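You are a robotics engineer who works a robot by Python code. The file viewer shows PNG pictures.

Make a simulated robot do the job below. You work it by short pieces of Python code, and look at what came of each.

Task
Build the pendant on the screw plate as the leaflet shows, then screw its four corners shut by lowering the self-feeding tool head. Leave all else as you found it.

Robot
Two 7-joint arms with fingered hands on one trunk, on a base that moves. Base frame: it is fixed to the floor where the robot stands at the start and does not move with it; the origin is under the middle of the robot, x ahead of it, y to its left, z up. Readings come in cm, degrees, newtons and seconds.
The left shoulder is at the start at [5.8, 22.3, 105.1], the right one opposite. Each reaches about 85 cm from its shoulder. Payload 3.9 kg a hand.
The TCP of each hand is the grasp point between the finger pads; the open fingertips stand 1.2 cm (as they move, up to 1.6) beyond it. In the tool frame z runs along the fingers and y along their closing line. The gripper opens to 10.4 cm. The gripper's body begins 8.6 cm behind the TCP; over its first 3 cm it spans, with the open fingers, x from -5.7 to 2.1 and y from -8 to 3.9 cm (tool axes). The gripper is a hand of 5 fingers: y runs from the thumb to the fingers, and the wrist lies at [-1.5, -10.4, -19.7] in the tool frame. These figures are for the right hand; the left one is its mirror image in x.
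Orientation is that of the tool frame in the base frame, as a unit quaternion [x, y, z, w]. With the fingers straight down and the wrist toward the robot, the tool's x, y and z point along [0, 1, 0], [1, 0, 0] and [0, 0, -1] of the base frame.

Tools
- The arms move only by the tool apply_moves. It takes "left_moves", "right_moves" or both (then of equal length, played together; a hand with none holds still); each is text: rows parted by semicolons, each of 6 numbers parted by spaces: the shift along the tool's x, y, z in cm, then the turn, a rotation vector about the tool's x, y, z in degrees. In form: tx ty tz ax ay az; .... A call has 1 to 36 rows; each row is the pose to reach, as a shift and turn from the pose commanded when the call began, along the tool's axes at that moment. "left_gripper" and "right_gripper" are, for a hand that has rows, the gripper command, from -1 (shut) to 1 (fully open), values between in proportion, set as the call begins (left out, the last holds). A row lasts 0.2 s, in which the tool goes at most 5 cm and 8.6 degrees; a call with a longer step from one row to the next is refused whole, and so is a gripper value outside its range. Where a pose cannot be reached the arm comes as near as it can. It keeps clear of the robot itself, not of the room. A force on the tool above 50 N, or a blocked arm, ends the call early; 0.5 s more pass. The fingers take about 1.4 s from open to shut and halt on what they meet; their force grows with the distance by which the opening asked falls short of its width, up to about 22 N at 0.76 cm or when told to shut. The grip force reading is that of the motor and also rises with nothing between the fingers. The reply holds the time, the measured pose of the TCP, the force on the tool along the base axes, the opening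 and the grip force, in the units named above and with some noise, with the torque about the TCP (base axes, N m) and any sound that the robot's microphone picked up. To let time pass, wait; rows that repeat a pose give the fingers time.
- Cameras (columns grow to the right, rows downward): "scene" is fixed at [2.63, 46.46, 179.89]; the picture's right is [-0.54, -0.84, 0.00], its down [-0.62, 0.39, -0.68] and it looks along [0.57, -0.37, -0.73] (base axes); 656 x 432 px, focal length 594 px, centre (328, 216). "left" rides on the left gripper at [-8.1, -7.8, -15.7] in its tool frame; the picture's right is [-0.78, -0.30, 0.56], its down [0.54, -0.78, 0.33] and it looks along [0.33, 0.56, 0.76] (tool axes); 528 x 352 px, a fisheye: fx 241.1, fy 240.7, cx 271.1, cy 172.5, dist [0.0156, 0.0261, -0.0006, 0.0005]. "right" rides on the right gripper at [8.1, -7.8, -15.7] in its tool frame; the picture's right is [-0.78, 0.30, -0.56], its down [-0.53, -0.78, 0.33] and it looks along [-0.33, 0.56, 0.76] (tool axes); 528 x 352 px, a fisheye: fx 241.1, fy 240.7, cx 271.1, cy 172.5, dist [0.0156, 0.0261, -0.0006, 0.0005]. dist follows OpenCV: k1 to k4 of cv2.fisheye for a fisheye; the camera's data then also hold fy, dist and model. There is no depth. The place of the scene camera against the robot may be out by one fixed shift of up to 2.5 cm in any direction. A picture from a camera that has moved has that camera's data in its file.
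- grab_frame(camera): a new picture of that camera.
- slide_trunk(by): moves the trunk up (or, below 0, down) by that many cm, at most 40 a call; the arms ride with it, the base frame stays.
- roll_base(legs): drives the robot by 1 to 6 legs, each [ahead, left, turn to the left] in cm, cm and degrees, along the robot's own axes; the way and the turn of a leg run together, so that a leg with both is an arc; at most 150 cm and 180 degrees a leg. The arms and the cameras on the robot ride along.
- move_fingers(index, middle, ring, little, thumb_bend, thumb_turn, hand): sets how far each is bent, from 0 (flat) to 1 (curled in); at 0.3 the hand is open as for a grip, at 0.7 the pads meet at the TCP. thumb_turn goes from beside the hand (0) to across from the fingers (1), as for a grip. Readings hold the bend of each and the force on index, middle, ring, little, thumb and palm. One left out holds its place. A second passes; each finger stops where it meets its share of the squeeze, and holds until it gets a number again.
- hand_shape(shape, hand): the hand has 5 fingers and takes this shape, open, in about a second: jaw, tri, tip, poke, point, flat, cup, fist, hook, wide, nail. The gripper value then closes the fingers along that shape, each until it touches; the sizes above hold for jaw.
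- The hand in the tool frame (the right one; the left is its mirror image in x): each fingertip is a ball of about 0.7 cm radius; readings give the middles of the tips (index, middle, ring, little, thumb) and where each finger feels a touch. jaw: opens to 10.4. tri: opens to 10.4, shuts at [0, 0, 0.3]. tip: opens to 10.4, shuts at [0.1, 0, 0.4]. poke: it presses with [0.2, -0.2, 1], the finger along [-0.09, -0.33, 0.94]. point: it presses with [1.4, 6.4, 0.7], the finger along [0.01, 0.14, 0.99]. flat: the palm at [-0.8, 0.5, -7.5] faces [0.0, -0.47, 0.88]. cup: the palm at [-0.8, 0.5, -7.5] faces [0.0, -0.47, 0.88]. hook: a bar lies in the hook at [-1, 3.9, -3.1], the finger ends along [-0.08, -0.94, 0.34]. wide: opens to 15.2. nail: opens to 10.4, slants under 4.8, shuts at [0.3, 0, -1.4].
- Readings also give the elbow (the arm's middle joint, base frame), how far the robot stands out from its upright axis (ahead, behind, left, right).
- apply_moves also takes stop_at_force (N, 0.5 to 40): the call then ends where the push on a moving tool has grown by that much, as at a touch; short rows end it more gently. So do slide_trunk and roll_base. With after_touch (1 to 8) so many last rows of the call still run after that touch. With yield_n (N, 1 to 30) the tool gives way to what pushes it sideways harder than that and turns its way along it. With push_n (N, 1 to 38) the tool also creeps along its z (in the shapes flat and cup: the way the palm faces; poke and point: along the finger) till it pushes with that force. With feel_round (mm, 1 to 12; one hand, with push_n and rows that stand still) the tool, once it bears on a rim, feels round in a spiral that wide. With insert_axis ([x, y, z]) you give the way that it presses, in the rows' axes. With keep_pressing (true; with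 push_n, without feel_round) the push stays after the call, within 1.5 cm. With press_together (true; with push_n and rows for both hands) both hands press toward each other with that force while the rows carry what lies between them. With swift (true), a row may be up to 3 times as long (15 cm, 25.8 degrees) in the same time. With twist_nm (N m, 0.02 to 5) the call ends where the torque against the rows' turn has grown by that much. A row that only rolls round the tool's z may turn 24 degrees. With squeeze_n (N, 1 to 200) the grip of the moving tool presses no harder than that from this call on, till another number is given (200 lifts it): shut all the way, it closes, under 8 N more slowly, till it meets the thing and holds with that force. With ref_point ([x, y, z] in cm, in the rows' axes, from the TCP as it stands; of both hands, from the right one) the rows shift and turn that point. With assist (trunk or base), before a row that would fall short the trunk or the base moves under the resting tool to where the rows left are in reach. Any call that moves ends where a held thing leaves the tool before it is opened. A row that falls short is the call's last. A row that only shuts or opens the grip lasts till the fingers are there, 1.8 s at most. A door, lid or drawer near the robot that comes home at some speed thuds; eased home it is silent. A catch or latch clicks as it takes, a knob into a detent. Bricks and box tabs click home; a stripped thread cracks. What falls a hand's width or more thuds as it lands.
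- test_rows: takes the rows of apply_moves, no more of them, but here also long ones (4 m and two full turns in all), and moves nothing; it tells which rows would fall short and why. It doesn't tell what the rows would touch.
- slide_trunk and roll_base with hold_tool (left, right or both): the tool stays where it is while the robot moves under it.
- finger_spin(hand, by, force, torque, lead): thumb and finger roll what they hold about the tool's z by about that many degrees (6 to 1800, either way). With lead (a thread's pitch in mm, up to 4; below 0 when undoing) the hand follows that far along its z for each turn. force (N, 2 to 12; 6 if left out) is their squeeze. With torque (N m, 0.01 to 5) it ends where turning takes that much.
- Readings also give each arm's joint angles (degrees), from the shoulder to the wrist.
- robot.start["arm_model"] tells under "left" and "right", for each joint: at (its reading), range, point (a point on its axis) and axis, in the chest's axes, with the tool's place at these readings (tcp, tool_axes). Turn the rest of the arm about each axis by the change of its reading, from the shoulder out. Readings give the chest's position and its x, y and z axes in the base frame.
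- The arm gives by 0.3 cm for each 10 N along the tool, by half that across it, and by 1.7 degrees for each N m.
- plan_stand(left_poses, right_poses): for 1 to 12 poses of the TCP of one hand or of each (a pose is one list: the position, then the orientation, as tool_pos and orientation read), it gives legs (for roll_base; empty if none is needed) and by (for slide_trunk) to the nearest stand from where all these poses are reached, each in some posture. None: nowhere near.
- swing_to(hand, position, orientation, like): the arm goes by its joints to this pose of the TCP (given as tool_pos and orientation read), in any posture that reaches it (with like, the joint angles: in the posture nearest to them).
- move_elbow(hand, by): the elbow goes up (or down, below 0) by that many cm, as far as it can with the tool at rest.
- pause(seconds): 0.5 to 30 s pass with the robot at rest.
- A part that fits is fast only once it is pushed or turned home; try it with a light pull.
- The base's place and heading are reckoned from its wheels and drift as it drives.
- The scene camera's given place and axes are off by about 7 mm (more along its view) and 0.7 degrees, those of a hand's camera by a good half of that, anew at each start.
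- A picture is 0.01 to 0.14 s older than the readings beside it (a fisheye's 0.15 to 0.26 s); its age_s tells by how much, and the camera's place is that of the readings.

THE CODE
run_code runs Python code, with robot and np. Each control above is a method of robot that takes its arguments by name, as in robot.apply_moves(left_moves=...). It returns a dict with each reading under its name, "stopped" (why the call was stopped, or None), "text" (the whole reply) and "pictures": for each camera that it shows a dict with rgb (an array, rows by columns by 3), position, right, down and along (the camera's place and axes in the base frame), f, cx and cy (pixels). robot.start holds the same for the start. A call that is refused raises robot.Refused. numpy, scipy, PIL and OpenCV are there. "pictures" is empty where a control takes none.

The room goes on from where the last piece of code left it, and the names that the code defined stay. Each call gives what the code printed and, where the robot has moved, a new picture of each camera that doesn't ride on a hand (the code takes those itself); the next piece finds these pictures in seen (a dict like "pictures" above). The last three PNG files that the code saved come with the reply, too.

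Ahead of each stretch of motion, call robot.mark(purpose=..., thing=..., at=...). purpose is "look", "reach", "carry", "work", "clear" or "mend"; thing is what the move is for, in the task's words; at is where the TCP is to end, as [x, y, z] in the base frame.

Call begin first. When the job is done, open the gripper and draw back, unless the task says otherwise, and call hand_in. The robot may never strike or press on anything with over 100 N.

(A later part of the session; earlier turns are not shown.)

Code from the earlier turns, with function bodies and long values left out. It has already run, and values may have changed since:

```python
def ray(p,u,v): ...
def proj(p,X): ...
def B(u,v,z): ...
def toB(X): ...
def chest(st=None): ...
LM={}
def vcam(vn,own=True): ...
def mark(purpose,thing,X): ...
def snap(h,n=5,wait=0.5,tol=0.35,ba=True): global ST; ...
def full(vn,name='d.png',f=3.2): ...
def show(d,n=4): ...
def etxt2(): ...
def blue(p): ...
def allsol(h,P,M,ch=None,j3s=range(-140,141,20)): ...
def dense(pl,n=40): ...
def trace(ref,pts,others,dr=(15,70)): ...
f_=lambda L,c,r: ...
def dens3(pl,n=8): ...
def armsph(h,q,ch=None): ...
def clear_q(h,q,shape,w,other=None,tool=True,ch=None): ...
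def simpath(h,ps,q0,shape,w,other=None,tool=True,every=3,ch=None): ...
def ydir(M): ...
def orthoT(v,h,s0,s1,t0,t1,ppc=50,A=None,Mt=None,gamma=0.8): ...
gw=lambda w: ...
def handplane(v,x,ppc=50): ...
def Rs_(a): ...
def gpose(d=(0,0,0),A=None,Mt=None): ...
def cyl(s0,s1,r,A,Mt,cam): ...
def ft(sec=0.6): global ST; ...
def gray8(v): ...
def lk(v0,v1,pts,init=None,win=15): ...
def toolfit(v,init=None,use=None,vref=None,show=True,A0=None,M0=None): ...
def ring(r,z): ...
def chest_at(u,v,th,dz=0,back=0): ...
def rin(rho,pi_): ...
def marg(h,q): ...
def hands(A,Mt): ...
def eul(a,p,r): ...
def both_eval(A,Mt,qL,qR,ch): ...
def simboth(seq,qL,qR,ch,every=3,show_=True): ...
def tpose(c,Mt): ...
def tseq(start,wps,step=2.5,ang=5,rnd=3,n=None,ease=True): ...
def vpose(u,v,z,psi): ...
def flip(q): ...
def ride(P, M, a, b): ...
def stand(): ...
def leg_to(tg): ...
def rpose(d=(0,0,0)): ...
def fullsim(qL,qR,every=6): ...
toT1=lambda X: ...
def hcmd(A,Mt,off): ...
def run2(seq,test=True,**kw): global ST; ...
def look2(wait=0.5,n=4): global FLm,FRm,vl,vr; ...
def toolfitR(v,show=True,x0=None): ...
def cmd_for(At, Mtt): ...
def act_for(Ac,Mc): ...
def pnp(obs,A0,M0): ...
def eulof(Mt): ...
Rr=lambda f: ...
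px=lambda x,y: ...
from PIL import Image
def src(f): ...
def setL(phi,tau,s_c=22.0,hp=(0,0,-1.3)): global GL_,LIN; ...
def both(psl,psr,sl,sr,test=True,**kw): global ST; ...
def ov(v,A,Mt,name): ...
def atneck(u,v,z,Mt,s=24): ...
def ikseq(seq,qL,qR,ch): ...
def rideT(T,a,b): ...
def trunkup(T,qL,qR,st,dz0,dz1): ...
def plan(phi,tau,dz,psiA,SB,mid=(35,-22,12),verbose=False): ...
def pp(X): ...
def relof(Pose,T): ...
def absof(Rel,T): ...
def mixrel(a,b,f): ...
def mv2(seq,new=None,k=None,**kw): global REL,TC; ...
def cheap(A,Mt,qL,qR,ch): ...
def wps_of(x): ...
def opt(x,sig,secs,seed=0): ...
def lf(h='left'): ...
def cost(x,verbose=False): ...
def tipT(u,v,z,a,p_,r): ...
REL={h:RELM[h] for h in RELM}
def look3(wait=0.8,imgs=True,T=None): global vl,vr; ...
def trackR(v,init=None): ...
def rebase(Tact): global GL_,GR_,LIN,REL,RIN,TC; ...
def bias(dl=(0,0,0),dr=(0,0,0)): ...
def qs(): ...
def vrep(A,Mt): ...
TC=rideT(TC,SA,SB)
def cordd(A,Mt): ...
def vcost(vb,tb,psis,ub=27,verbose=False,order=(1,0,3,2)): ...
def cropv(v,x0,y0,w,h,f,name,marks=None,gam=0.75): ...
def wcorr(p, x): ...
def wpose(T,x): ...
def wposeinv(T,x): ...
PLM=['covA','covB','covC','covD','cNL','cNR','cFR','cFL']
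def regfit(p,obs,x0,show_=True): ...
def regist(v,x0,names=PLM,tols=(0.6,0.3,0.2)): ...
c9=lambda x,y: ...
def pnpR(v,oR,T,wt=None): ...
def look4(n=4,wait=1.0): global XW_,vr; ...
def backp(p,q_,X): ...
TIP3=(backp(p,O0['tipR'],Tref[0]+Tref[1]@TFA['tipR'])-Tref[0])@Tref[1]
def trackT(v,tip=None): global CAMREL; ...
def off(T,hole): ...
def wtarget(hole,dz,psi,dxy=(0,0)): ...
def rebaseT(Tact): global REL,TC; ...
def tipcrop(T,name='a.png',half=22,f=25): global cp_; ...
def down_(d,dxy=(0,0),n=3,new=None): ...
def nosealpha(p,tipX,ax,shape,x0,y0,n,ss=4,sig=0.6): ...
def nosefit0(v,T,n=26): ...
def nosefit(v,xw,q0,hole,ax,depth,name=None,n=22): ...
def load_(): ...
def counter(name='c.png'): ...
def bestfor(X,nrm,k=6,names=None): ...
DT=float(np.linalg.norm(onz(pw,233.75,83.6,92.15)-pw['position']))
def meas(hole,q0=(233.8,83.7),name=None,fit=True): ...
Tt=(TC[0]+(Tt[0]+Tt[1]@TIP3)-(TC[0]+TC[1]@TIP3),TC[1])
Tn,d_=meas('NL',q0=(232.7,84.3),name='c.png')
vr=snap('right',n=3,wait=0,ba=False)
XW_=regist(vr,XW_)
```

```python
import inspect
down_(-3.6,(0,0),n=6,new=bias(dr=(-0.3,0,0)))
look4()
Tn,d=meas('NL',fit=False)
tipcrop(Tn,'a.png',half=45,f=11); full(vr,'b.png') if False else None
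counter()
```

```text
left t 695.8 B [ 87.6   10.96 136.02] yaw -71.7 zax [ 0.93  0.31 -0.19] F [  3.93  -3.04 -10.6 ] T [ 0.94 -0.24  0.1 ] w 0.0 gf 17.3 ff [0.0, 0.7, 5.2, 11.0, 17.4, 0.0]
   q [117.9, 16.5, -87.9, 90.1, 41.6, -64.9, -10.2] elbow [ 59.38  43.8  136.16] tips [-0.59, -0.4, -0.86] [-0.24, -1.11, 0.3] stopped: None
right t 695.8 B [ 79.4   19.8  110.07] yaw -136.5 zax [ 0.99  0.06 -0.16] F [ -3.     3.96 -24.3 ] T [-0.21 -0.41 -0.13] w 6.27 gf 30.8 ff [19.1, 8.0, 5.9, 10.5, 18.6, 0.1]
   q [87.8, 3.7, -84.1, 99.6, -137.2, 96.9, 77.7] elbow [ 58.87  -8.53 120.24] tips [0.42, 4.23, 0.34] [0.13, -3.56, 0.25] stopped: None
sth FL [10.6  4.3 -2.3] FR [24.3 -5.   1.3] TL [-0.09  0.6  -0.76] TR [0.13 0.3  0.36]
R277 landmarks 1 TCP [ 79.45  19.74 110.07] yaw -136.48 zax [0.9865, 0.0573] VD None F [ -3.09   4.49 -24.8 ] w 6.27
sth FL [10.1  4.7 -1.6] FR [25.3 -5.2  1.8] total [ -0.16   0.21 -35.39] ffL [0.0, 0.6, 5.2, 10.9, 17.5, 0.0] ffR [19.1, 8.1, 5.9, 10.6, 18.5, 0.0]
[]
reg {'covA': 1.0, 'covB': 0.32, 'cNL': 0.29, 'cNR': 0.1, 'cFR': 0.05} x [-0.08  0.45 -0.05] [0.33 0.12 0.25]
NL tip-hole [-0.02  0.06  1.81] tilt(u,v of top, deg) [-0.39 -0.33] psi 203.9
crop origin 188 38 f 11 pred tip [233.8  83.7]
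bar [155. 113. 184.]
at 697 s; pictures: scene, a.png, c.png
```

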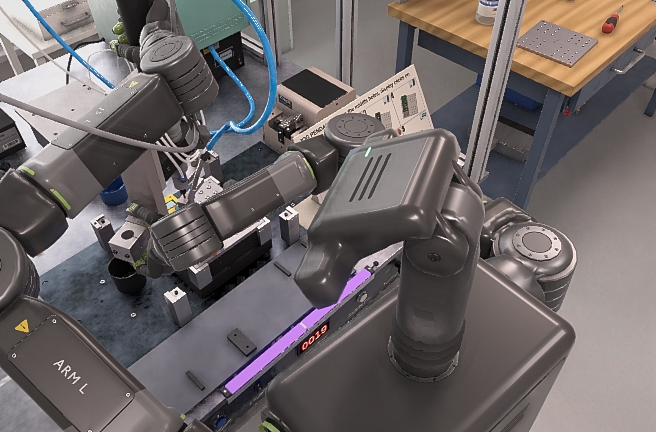

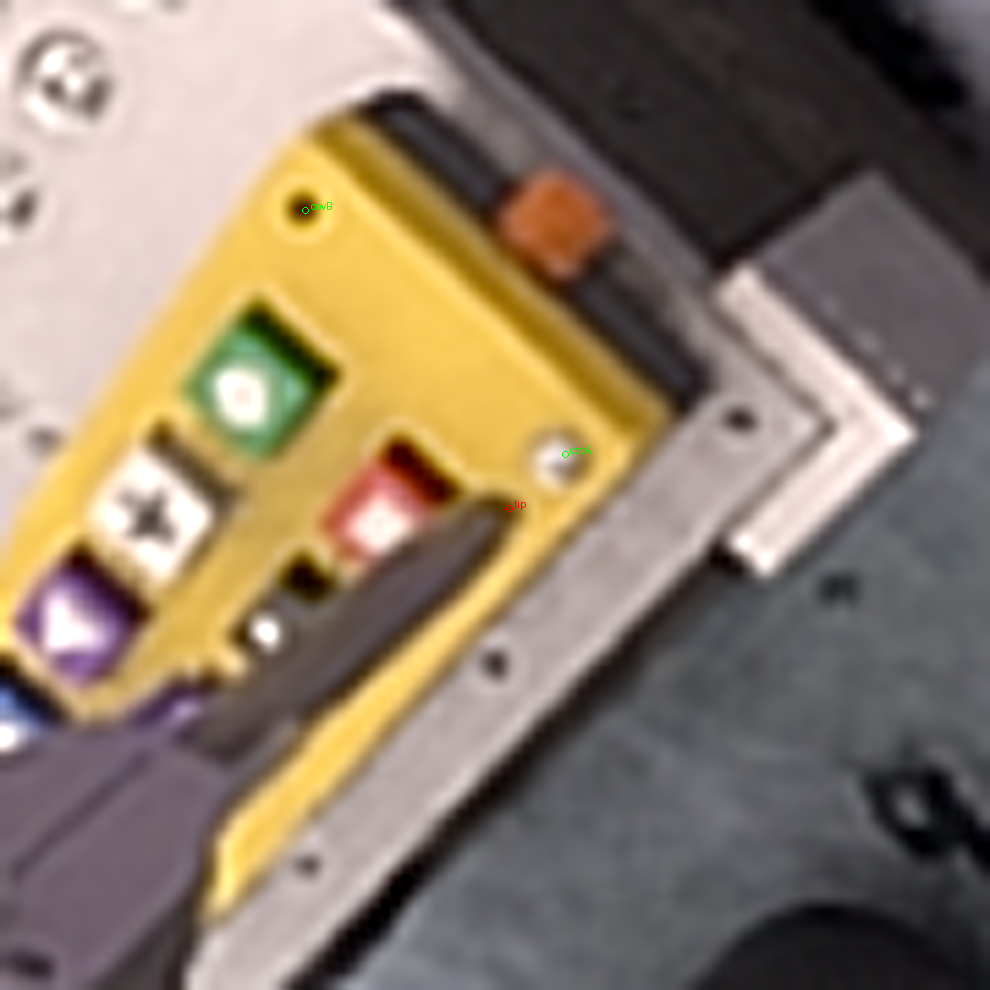

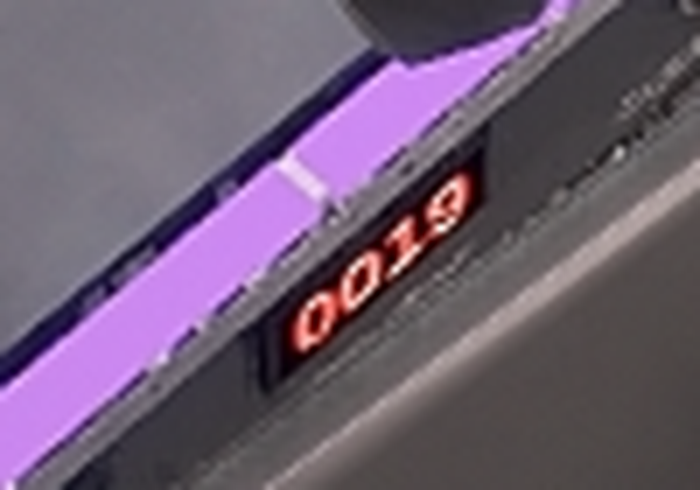

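```python
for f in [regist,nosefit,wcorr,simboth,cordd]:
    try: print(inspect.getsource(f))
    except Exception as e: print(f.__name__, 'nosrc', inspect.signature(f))
for k in ('covA','covB','covC','covD'): print(k,toB(LM[k]['X']),[kk for kk in LM[k]])
Image.fromarray(vcam(vr)['rgb']).resize((1320,880),Image.LANCZOS).save('b.png')
```

```text
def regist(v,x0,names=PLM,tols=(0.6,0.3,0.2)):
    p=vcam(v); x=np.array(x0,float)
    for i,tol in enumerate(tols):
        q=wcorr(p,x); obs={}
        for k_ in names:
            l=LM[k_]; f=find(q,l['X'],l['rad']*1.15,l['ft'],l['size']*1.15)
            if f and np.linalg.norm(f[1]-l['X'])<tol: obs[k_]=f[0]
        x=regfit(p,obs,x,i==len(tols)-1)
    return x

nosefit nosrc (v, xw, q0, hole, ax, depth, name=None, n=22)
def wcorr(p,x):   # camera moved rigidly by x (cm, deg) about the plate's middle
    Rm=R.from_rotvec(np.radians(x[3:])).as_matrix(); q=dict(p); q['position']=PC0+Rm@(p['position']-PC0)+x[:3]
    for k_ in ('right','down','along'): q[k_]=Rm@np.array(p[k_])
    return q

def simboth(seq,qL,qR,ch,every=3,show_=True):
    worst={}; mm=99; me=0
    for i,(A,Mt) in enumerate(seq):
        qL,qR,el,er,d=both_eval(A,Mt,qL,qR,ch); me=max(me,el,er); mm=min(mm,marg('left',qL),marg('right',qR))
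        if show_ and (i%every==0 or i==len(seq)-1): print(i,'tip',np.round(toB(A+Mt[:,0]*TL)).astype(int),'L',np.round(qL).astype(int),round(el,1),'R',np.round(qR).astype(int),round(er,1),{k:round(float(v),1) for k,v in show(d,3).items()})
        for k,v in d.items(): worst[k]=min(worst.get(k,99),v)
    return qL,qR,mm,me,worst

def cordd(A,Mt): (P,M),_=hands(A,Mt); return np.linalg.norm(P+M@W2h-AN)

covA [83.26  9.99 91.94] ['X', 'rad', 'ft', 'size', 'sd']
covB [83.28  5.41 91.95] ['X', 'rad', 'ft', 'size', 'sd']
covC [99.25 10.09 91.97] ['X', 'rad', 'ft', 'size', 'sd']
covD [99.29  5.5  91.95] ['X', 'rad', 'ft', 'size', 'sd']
at 697 s; pictures: b.png
```

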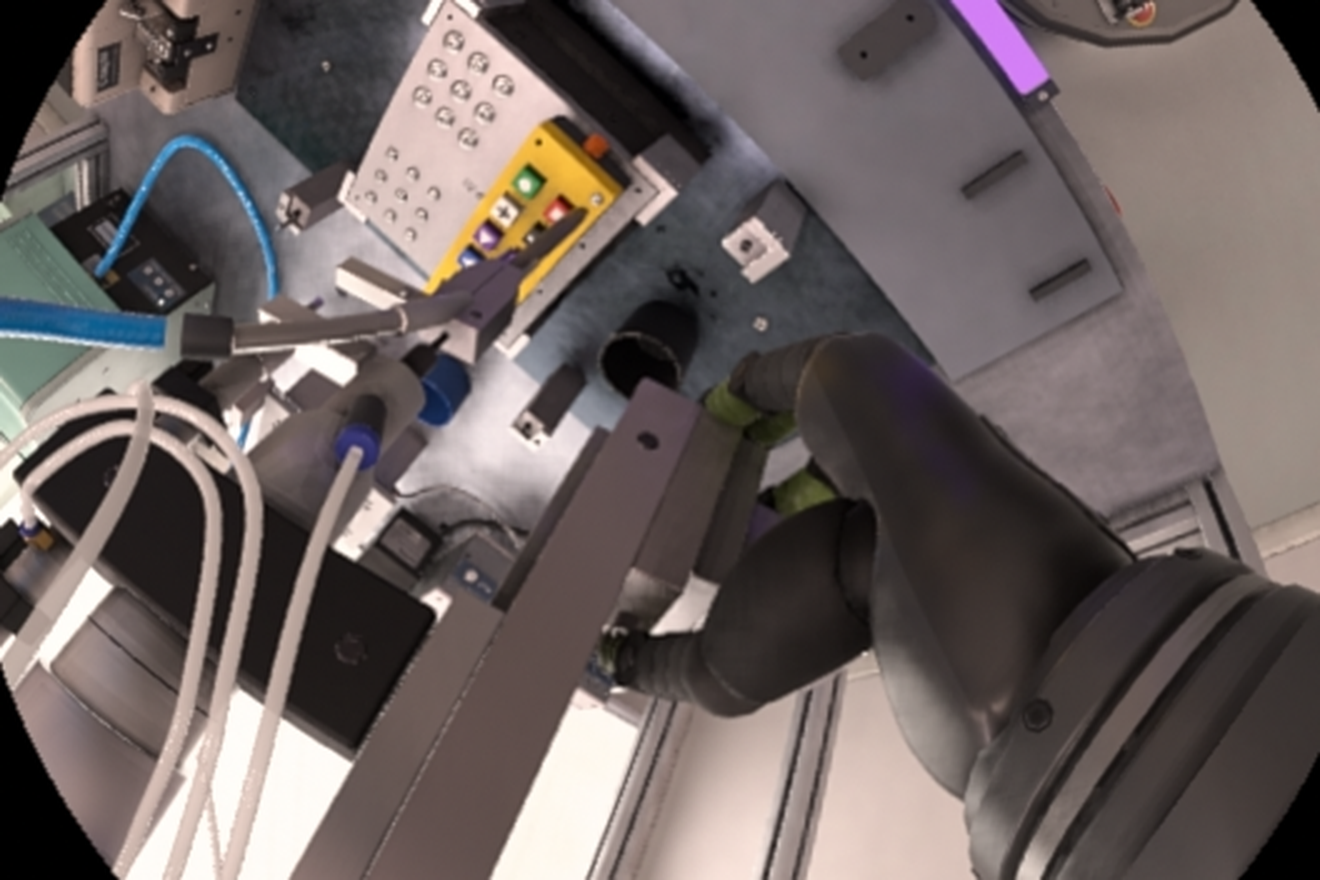

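```python
print(PLM, vr)
PLM.remove('covA')
XW_=regist(vr,XW_)
Tn,d=meas('NL',name='a.png')
p=wcorr(vcam(vr),XW_)
def hit(p,q,z):
    d=ray(p,*q); return p['position']+d*(z-p['position'][2])/d[2]
S=[hit(p,(760/2.5,323/2.5),80.6),hit(p,(325/2.5,65/2.5),80.6)]
print([toB(s) for s in S])
for s in S:
    print([ (k,np.round(proj(robot.start['pictures'][k],s))) for k in ['scene']])
im=Image.fromarray(robot.start['pictures']['scene']['rgb']).resize((1312,864),Image.LANCZOS); im.save('b.png')
```

```text
['covA', 'covB', 'covC', 'covD', 'cNL', 'cNR', 'cFR', 'cFL'] R277
reg {'covB': 0.11, 'cNL': 0.13, 'cNR': 0.08, 'cFR': 0.07} x [-0.11  0.49 -0.02] [0.11 0.16 0.18]
R277 tip px [233.65  83.35] hole px [238.6   78.58] rms 10.4 on cover plane [ 1.13 -0.06]
NL tip-hole [-0.06  0.07  1.83] tilt(u,v of top, deg) [-0.31 -0.12] psi 203.8
[array([87.8 , 25.25, 80.6 ]), array([ 99.16, -17.98,  80.6 ])]
[('scene', array([130., 309.]))]
[('scene', array([258., 176.]))]
at 697 s; pictures: a.png, b.png
```

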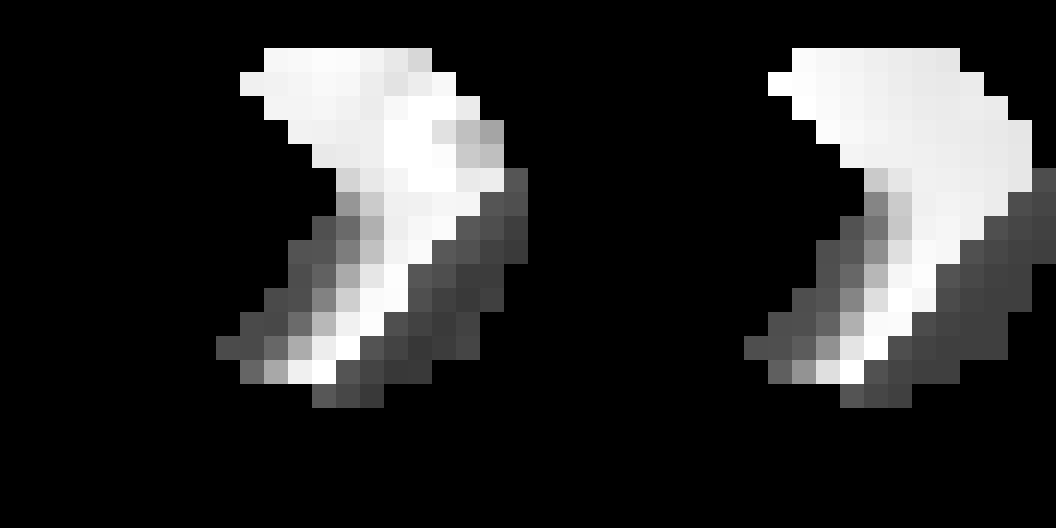

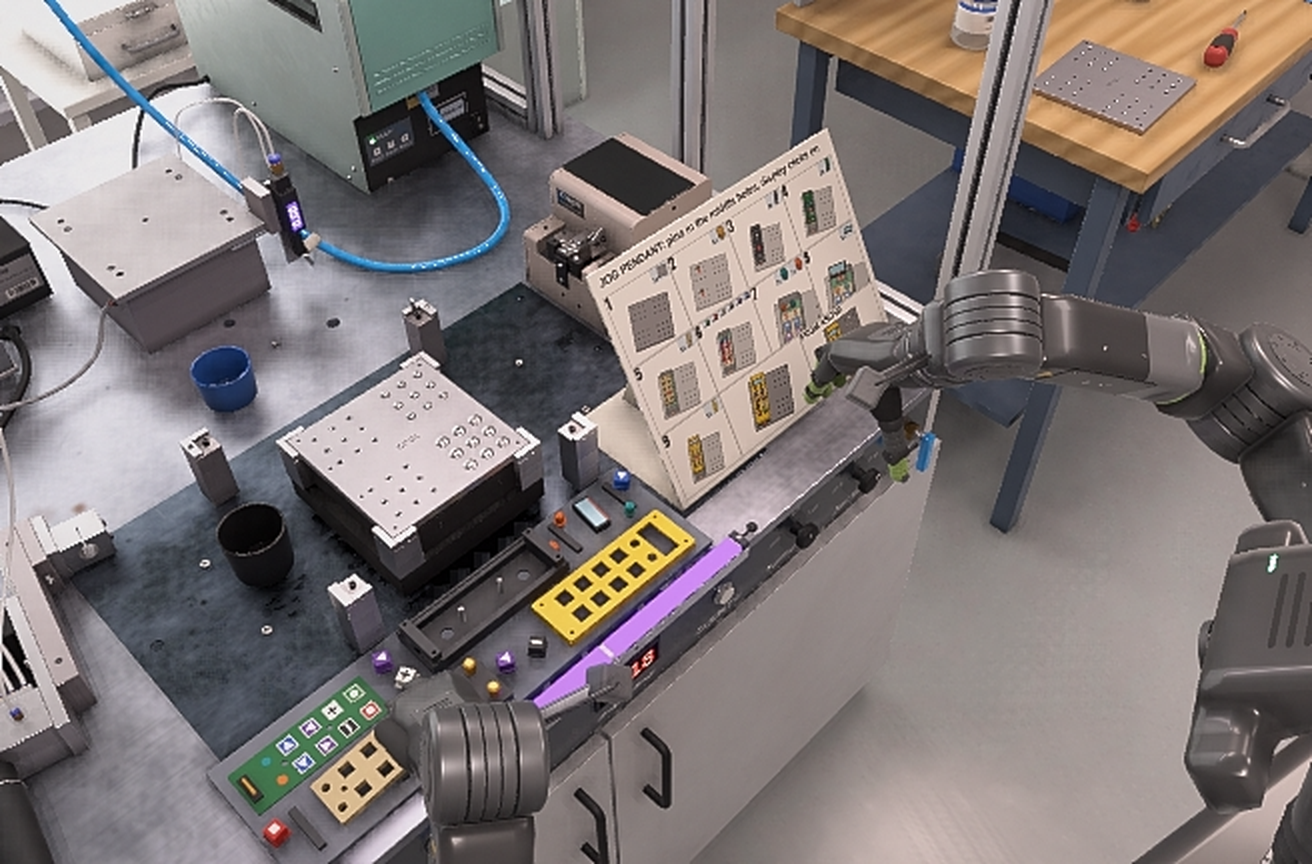

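```python
rebaseT(Tn)
W1=wtarget('NR',1.6,203,(-0.03,0.3)); W2=wtarget('NR',0.7,203,(-0.03,0))
seq=tseq(TC,[W1,W2],step=1.0,ang=2,rnd=0.6); print(len(seq), cordd(*W2))
r_=simboth(seq,*qs(),chest(),every=10); print(r_[2:4])
mark('carry','tool head',absof(REL['left'],W2)[0])
mv2(seq)
look4()
Tn,d=meas('NR',name='a.png'); tipcrop(Tn,'b.png')
```

```text
7 73.64336318495278
0 tip [83  9 94] L [117  16 -88  90  40 -64  -9] 0.0 R [  87    5  -84  100 -137   96   77] 0.0 {'Tpend': 0.8, 'Tfixt': 4.3, 'LR': 4.3}
6 tip [83  5 93] L [116  10 -89  85  39 -64  -8] 0.0 R [  86   11  -85  105 -138   95   77] 0.0 {'Tpend': -0.3, 'Tfixt': 3.2, 'LR': 4.4}
(np.float64(18.694412910074945), np.float64(0.019498202414397932))
left t 698.7 B [ 87.93   6.17 134.93] yaw -72.4 zax [ 0.93  0.3  -0.2 ] F [ 3.79 -3.21 -8.8 ] T [ 0.95 -0.18  0.13] w 0.0 gf 17.7 ff [0.0, 0.6, 5.2, 12.1, 17.9, 0.0]
   q [116.1, 9.4, -88.8, 84.3, 39.4, -64.3, -8.3] elbow [ 59.64  39.78 136.15] tips [-0.59, -0.4, -0.86] [-0.24, -1.11, 0.3] stopped: None
right t 698.7 B [ 79.65  15.22 108.84] yaw -138.4 zax [ 0.99  0.05 -0.16] F [ -3.62   3.48 -25.8 ] T [-0.28 -0.38 -0.15] w 6.26 gf 31.9 ff [19.1, 8.1, 6.1, 11.4, 18.4, 0.0]
   q [85.9, 11.4, -84.7, 105.4, -138.2, 95.2, 77.2] elbow [ 58.24 -12.73 119.68] tips [0.41, 4.2, 0.44] [0.13, -3.56, 0.25] stopped: None
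sth FL [ 8.8  4.4 -2.2] FR [25.8 -4.7  2. ] TL [-0.13  0.54 -0.81] TR [0.15 0.24 0.4 ]
R278 landmarks 1 TCP [ 79.71  15.1  108.77] yaw -137.98 zax [0.9862, 0.0514] VD None F [ -3.04   4.27 -25.9 ] w 6.28
sth FL [ 8.7  4.7 -1.1] FR [26.  -5.1  1.1] total [ -0.05   0.27 -34.76] ffL [0.0, 0.6, 5.2, 11.9, 17.4, 0.1] ffR [19.1, 8.1, 6.1, 11.6, 18.5, 0.0]
[]
reg {'covC': 0.16, 'cNR': 0.04, 'cFR': 0.09, 'cFL': 0.13} x [-0.17  0.51  0.09] [-0.08  0.07  0.25]
R278 tip px [233.9   82.77] hole px [235.23  81.58] rms 4.0 on cover plane [ 0.29 -0.03]
NR tip-hole [-0.06  0.01  0.53] tilt(u,v of top, deg) [-0.12 -0.01] psi 203.5
crop origin 211 60 f 25 pred tip [233.9   82.77]
at 700 s; pictures: scene, a.png, b.png
```

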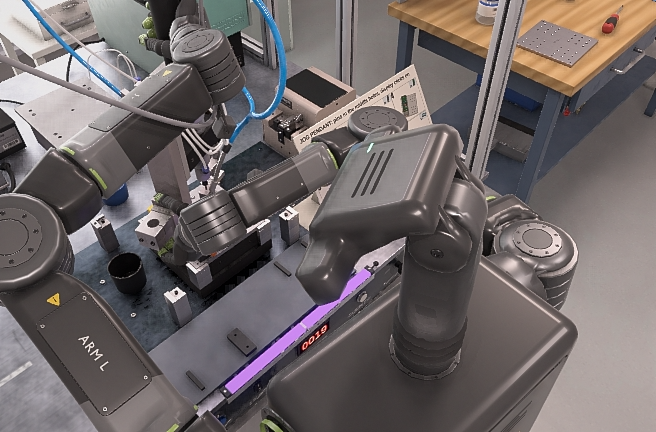

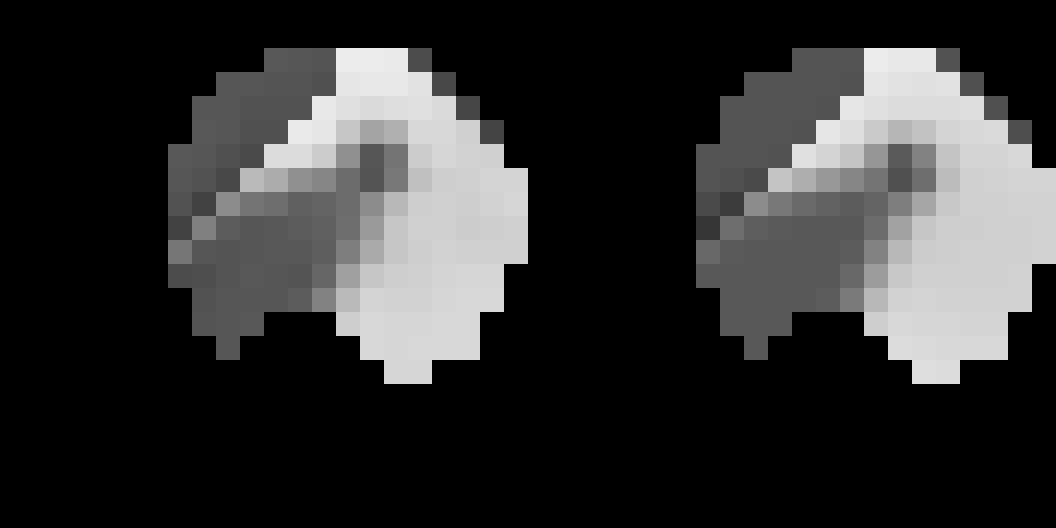

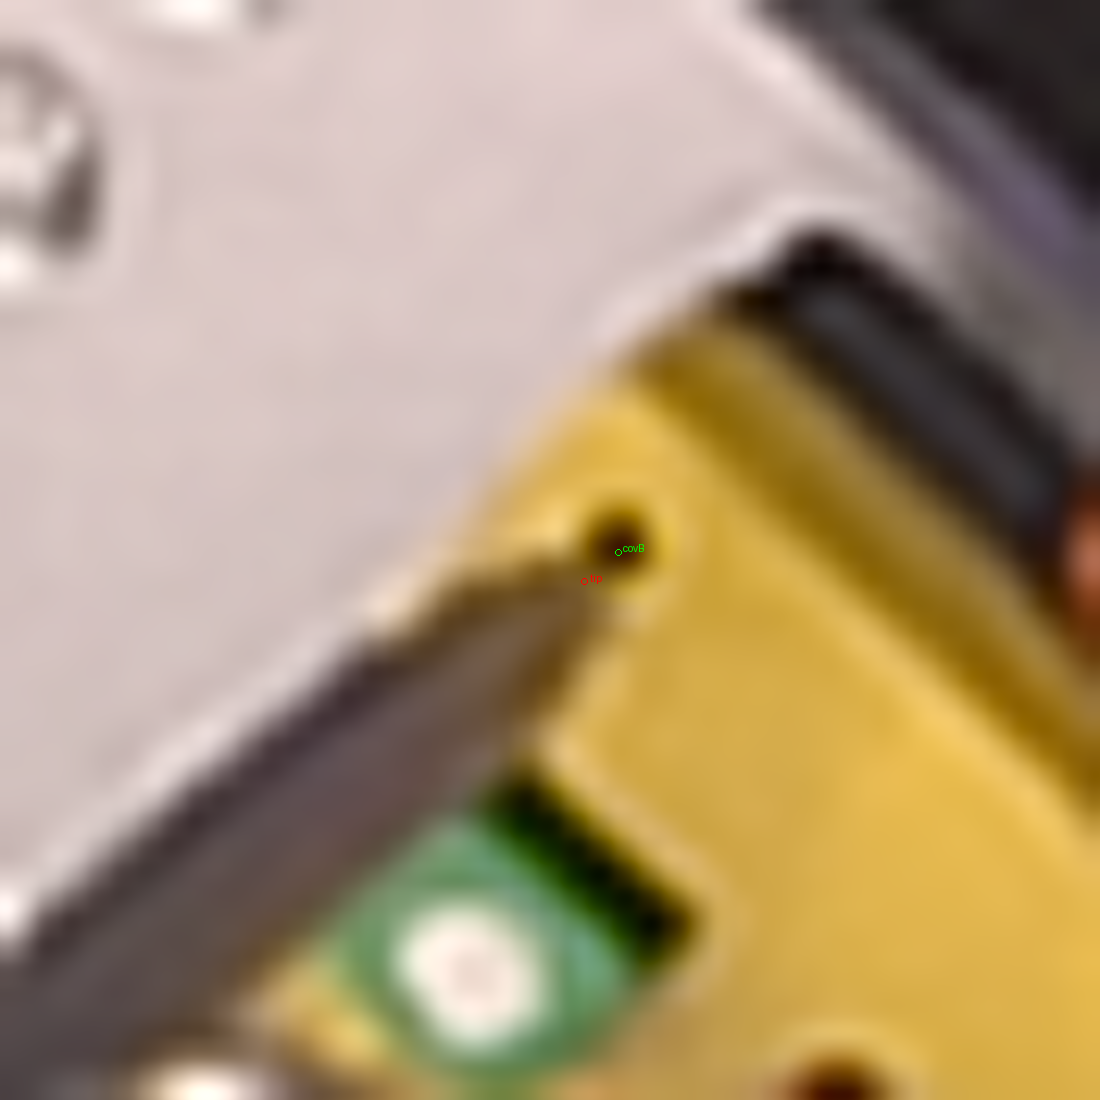

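```python
down_(0.9,(0.03,-0.01),n=4)
look4()
Tn,d=meas('NR',q0=(232.7,84.3),name='a.png'); tipcrop(Tn,'b.png'); counter()
```

```text
left t 701.0 B [ 87.98   6.27 134.21] yaw -72.6 zax [ 0.93  0.3  -0.2 ] F [ 2.95 -3.74 -4.9 ] T [ 0.82 -0.05  0.12] w 0.0 gf 17.2 ff [0.0, 0.6, 5.2, 11.5, 17.4, 0.0]
   q [115.2, 9.6, -89.0, 84.9, 38.3, -64.3, -7.5] elbow [ 60.05  39.67 135.65] tips [-0.59, -0.4, -0.86] [-0.24, -1.11, 0.3] stopped: None
right t 701.0 B [ 79.57  15.08 108.04] yaw -137.9 zax [ 0.98  0.05 -0.16] F [ -3.67   5.54 -24.1 ] T [-0.25 -0.53 -0.08] w 6.28 gf 31.5 ff [18.6, 7.6, 5.7, 11.2, 19.5, 0.0]
   q [85.2, 11.5, -85.3, 105.2, -138.8, 94.6, 77.1] elbow [ 58.32 -12.81 119.35] tips [0.41, 4.2, 0.44] [0.13, -3.56, 0.25] stopped: None
sth FL [ 4.9  4.6 -1.3] FR [24.1 -6.6  1.3] TL [-0.12  0.37 -0.73] TR [0.08 0.39 0.44]
R279 landmarks 0 TCP [ 79.66  15.05 108.07] yaw -137.90 zax [0.9854, 0.0525] VD None F [ -3.3    5.36 -23.5 ] w 6.28
sth FL [ 5.3  4.4 -1.4] FR [23.6 -6.2  0.9] total [ -0.16   1.78 -28.87] ffL [0.1, 0.5, 5.2, 11.6, 17.5, 0.0] ffR [18.6, 7.8, 5.7, 11.2, 19.3, 0.1]
[]
reg {'covC': 0.22, 'cNL': 0.1, 'cNR': 0.07, 'cFR': 0.05, 'cFL': 0.1} x [-0.09  0.57  0.04] [-0.09  0.2   0.09]
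R279 tip px [232.95  83.81] hole px [233.06  83.61] rms 6.9 on cover plane [0.03 0.01]
NR tip-hole [ 0.09 -0.   -0.08] tilt(u,v of top, deg) [0.24 0.17] psi 203.4
crop origin 210 61 f 25 pred tip [232.95  83.81]
bar [151. 108. 181.]
at 702 s; pictures: scene, a.png, b.png, c.png
```

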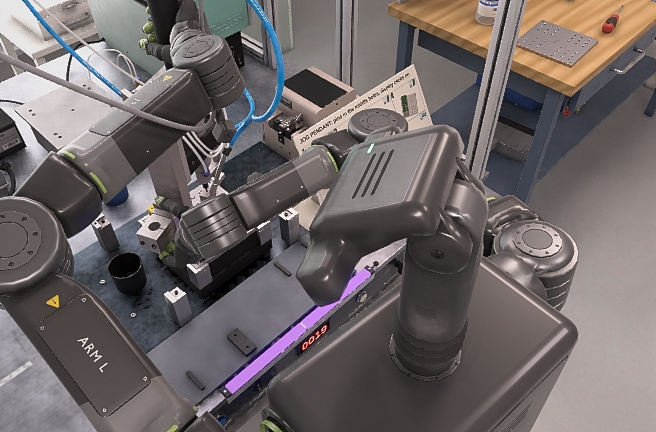

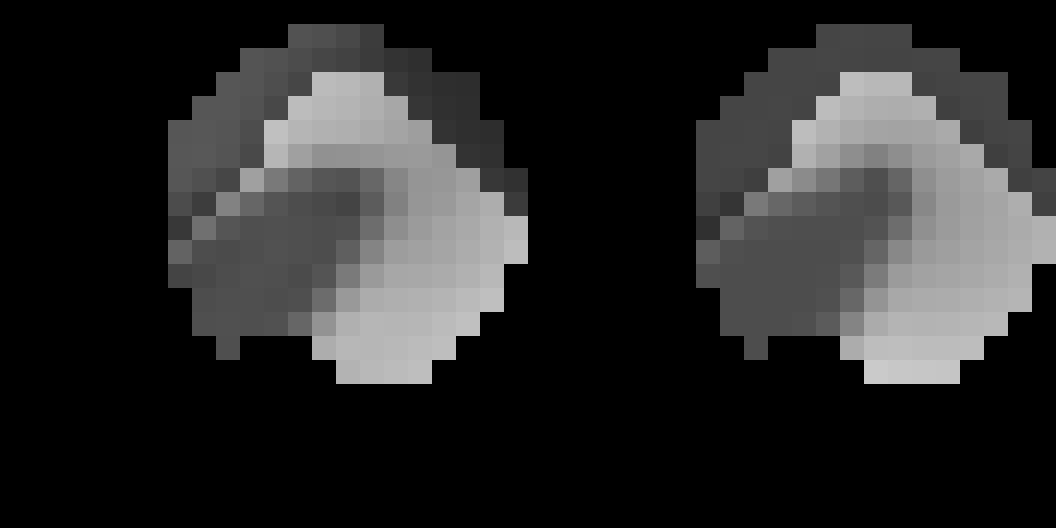

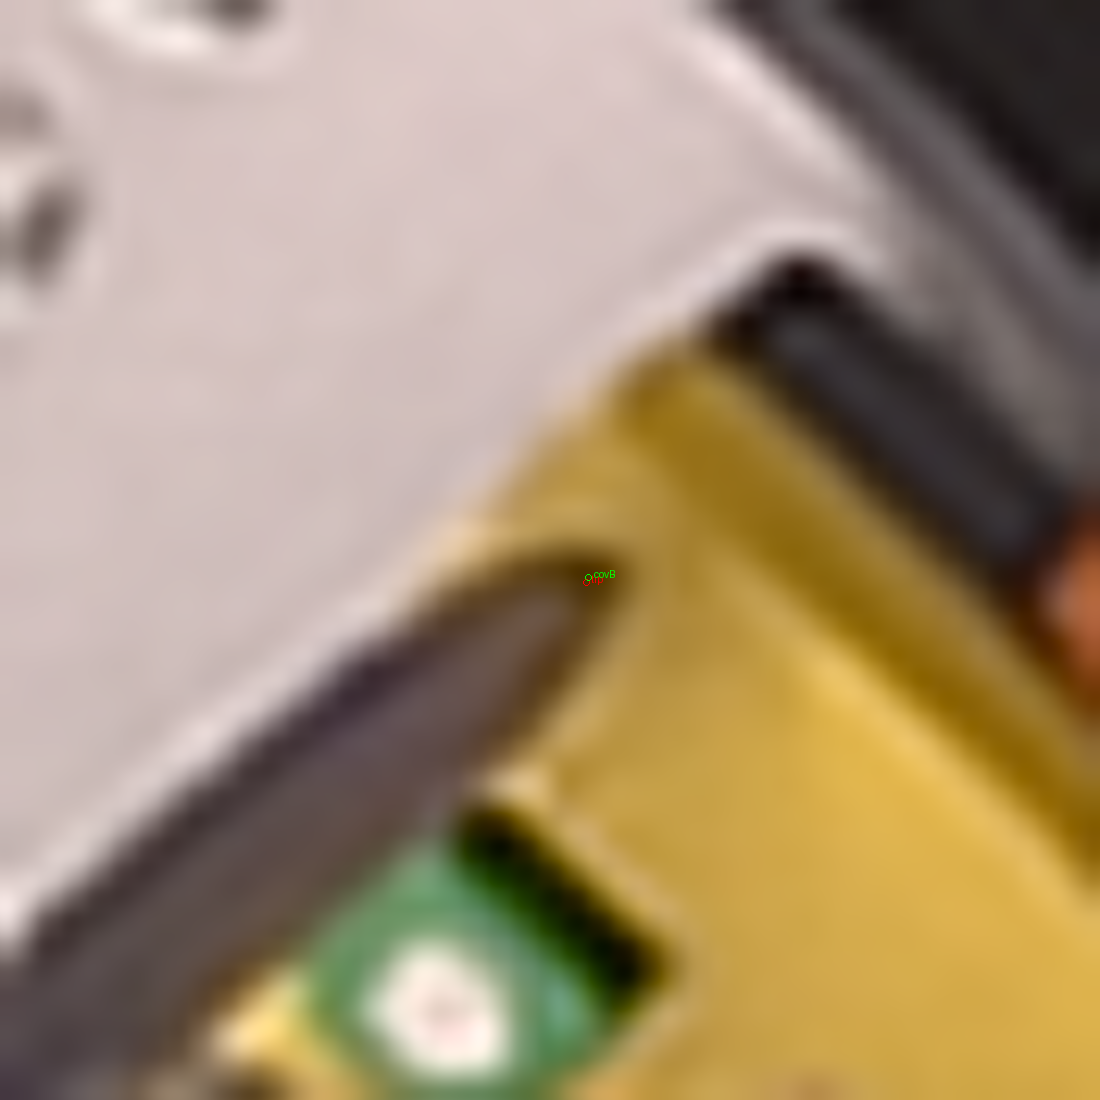

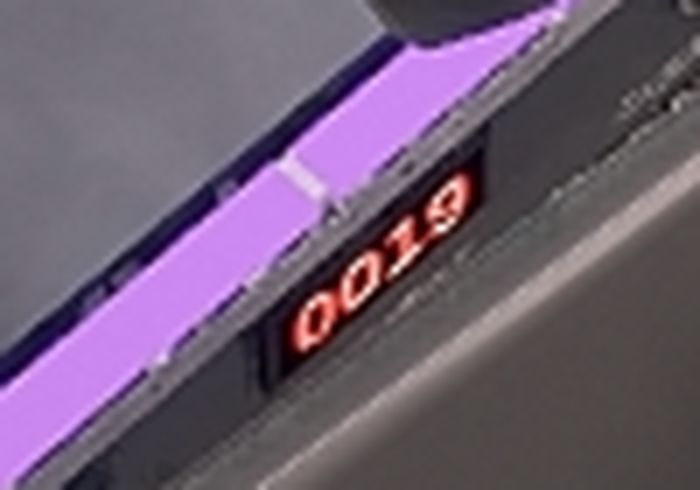

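```python
down_(1.5,(0,0),n=6,new=bias(dr=(0.3,0,0)))
look4(wait=2.5)
tipcrop(Tn,'b.png'); counter()
```

```text
left t 703.9 B [ 88.07   6.51 132.93] yaw -72.6 zax [ 0.93  0.3  -0.2 ] F [ 1.37 -0.31 -5.5 ] T [ 0.73 -0.11  0.  ] w 0.0 gf 16.3 ff [0.1, 0.5, 5.0, 10.1, 17.7, 0.1]
   q [113.8, 10.2, -89.5, 86.4, 36.4, -64.3, -6.0] elbow [ 60.23  40.08 134.92] tips [-0.59, -0.4, -0.86] [-0.24, -1.11, 0.3] stopped: None
right t 703.9 B [ 79.68  15.3  106.62] yaw -137.6 zax [ 0.99  0.05 -0.16] F [ -2.59   4.89 -15.5 ] T [-0.33 -0.36 -0.05] w 6.26 gf 29.6 ff [15.2, 6.6, 5.0, 10.2, 21.6, 0.0]
   q [83.7, 11.6, -86.5, 105.0, -140.7, 93.5, 77.8] elbow [ 57.93 -13.06 118.32] tips [0.38, 4.06, 0.32] [0.13, -3.56, 0.25] stopped: None
sth FL [ 5.5  0.8 -1.1] FR [15.5 -5.6  0.5] TL [ 0.    0.39 -0.63] TR [0.05 0.2  0.44]
R280 landmarks 1 TCP [ 79.71  15.15 106.67] yaw -137.91 zax [0.986, 0.0508] VD None F [ -2.96   4.15 -15.  ] w 6.26
sth FL [ 6.4  1.6 -0.6] FR [14.7 -5.2  0.7] total [ -1.46   3.3  -21.15] ffL [0.1, 0.3, 4.9, 10.4, 18.1, 0.0] ffR [15.4, 6.6, 5.0, 9.7, 21.6, 0.0]
[]
reg {'covC': 0.13, 'cNL': 0.1, 'cNR': 0.11, 'cFR': 0.13, 'cFL': 0.04} x [-0.11  0.47  0.02] [-0.2   0.18  0.1 ]
crop origin 205 64 f 25 pred tip [227.9   86.65]
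bar [147. 183. 169.]
at 706 s; pictures: scene, b.png, c.png
```

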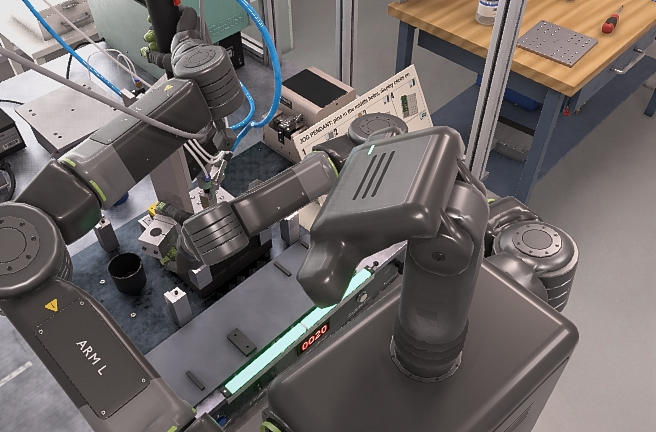

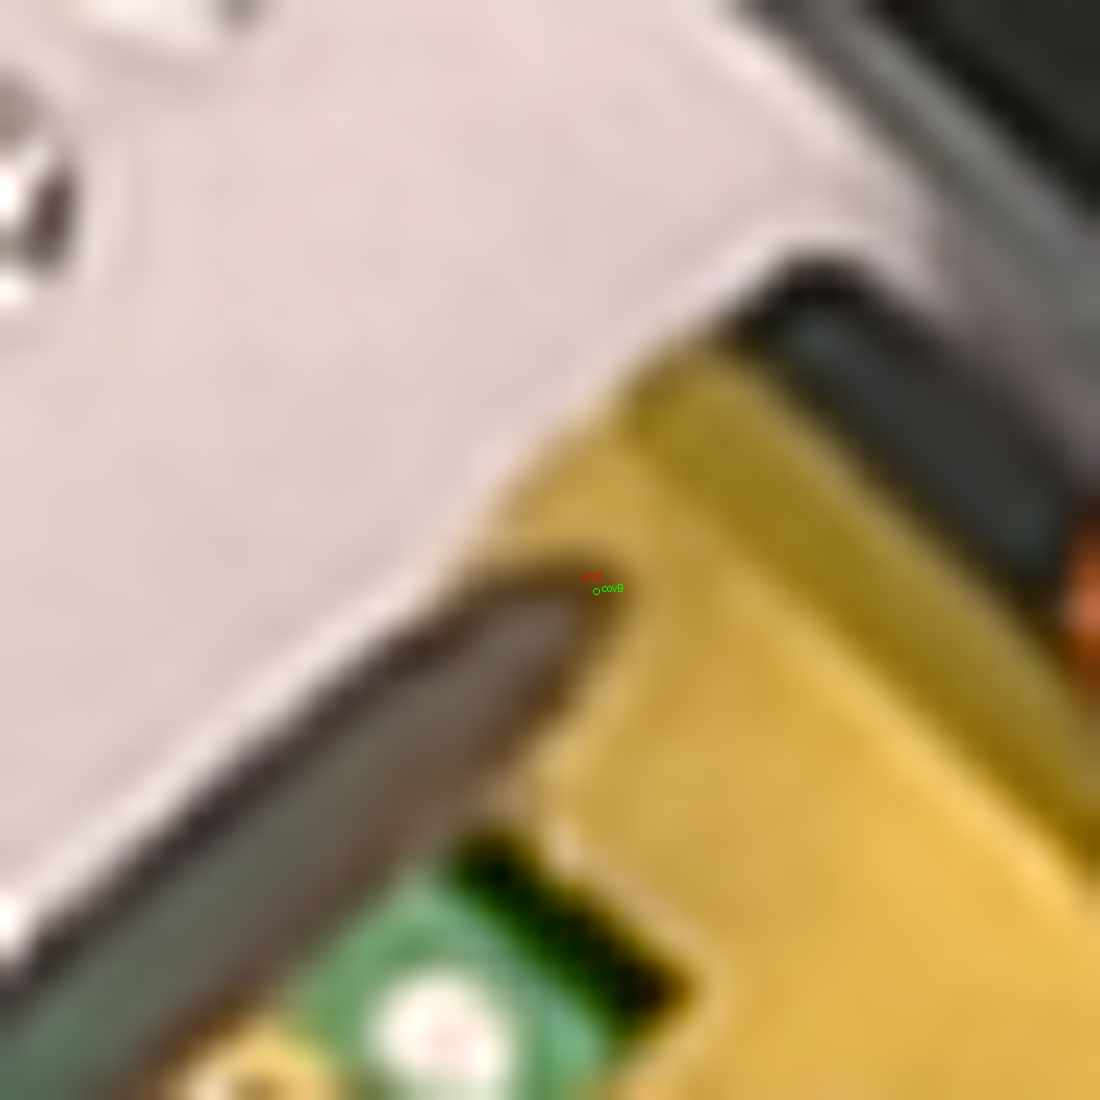

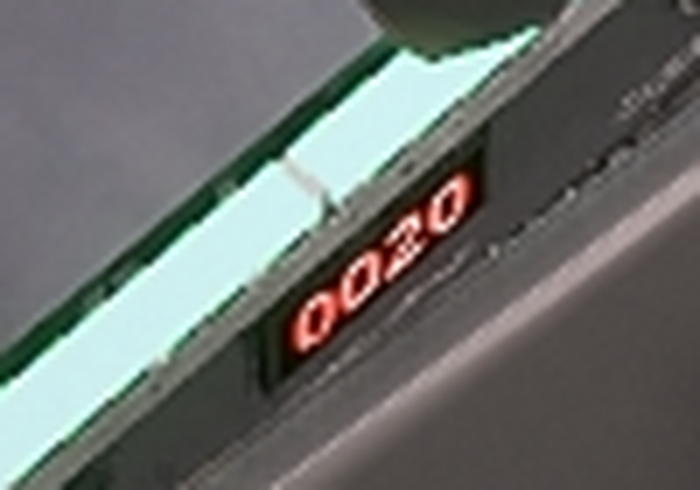

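```python
PLM.remove('covB')
print(toB(TC[0]+TC[1]@TIP3), cordd(*TC))
for hole in ('FR','FL'):
  for psi in (185,190,195,200):
    Tl=(TC[0]+B(0,0,4.0),TC[1])
    W1=wtarget(hole,2.0,psi,(-0.5,0)); W2=wtarget(hole,-2.0,psi)
    seq=tseq(TC,[Tl,W1,W2],step=1.5,ang=2,rnd=0.6)
    qL,qR,mm,me,worst=simboth(seq,*qs(),chest(),show_=False)
    print(hole,psi,'cord',round(cordd(*wtarget(hole,2.0,psi)),1),round(cordd(*W2),1),'marg',round(mm,1),'err',round(me,2),np.round(qL).astype(int),np.round(qR).astype(int),{k:round(float(v),1) for k,v in show(worst,6).items()})
```

```text
[83.38  4.93 90.25] 75.39831283210388
FR 185 cord 73.7 76.5 marg 2.2 err 0.28 [104  -2 -81  33  82 -25 -77] [  88  -21  -90   23 -133   67   59] {'Tpend': -0.9, 'Tfixt': 0.6, 'LR': 4.3, 'Tbench': 9.4, 'LT': 10.4, 'Ttray': 10.9}
FR 190 cord 74.3 77.2 marg 9.8 err 0.02 [105  -3 -85  35  70 -26 -60] [  86  -13  -85   38 -139   71   59] {'Tpend': -0.9, 'Tfixt': 0.6, 'LR': 4.3, 'Tbench': 9.4, 'LT': 10.4, 'Ttray': 10.9}
FR 195 cord 75.1 77.9 marg 16.1 err 0.02 [106  -4 -88  35  59 -28 -47] [  85   -7  -85   49 -138   72   59] {'Tpend': -0.9, 'Tfixt': 0.6, 'LR': 4.3, 'Tbench': 9.4, 'LT': 10.4, 'Ttray': 10.9}
FR 200 cord 75.9 78.7 marg 15.6 err 0.02 [106  -6 -89  34  52 -32 -38] [  85   -2  -85   58 -138   71   57] {'Tpend': -0.9, 'Tfixt': 0.6, 'LR': 4.3, 'Tbench': 9.4, 'LT': 10.4, 'Ttray': 10.9}
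FL 185 cord 70.9 73.9 marg 2.1 err 2.24 [104   7 -84  44  81 -25 -73] [  87  -21  -90   29 -134   67   63] {'Tpend': -1.4, 'Tfixt': 0.6, 'LR': 4.3, 'Tcup': 8.1, 'TpostFL': 9.4, 'Tbench': 9.5}
FL 190 cord 71.5 74.4 marg 2.7 err 0.85 [106   7 -88  46  68 -26 -56] [  88  -20  -90   30 -133   67   60] {'Tpend': -1.4, 'Tfixt': 0.6, 'LR': 4.3, 'Tcup': 8.1, 'TpostFL': 9.4, 'Tbench': 9.5}
FL 195 cord 72.2 75.1 marg 6.3 err 0.02 [106   6 -89  47  57 -29 -44] [  86  -17  -85   37 -138   70   57] {'Tpend': -1.4, 'Tfixt': 0.6, 'LR': 4.3, 'Tcup': 8.1, 'TpostFL': 9.5, 'Tbench': 9.5}
FL 200 cord 73.0 75.9 marg 12.7 err 0.02 [107   4 -90  47  49 -33 -34] [  85  -10  -85   49 -138   70   57] {'Tpend': -1.4, 'Tfixt': 0.6, 'LR': 4.3, 'Tcup': 8.1, 'TpostFL': 9.5, 'Tbench': 9.5}
at 706 s; pictures: none, as the robot has not moved
```

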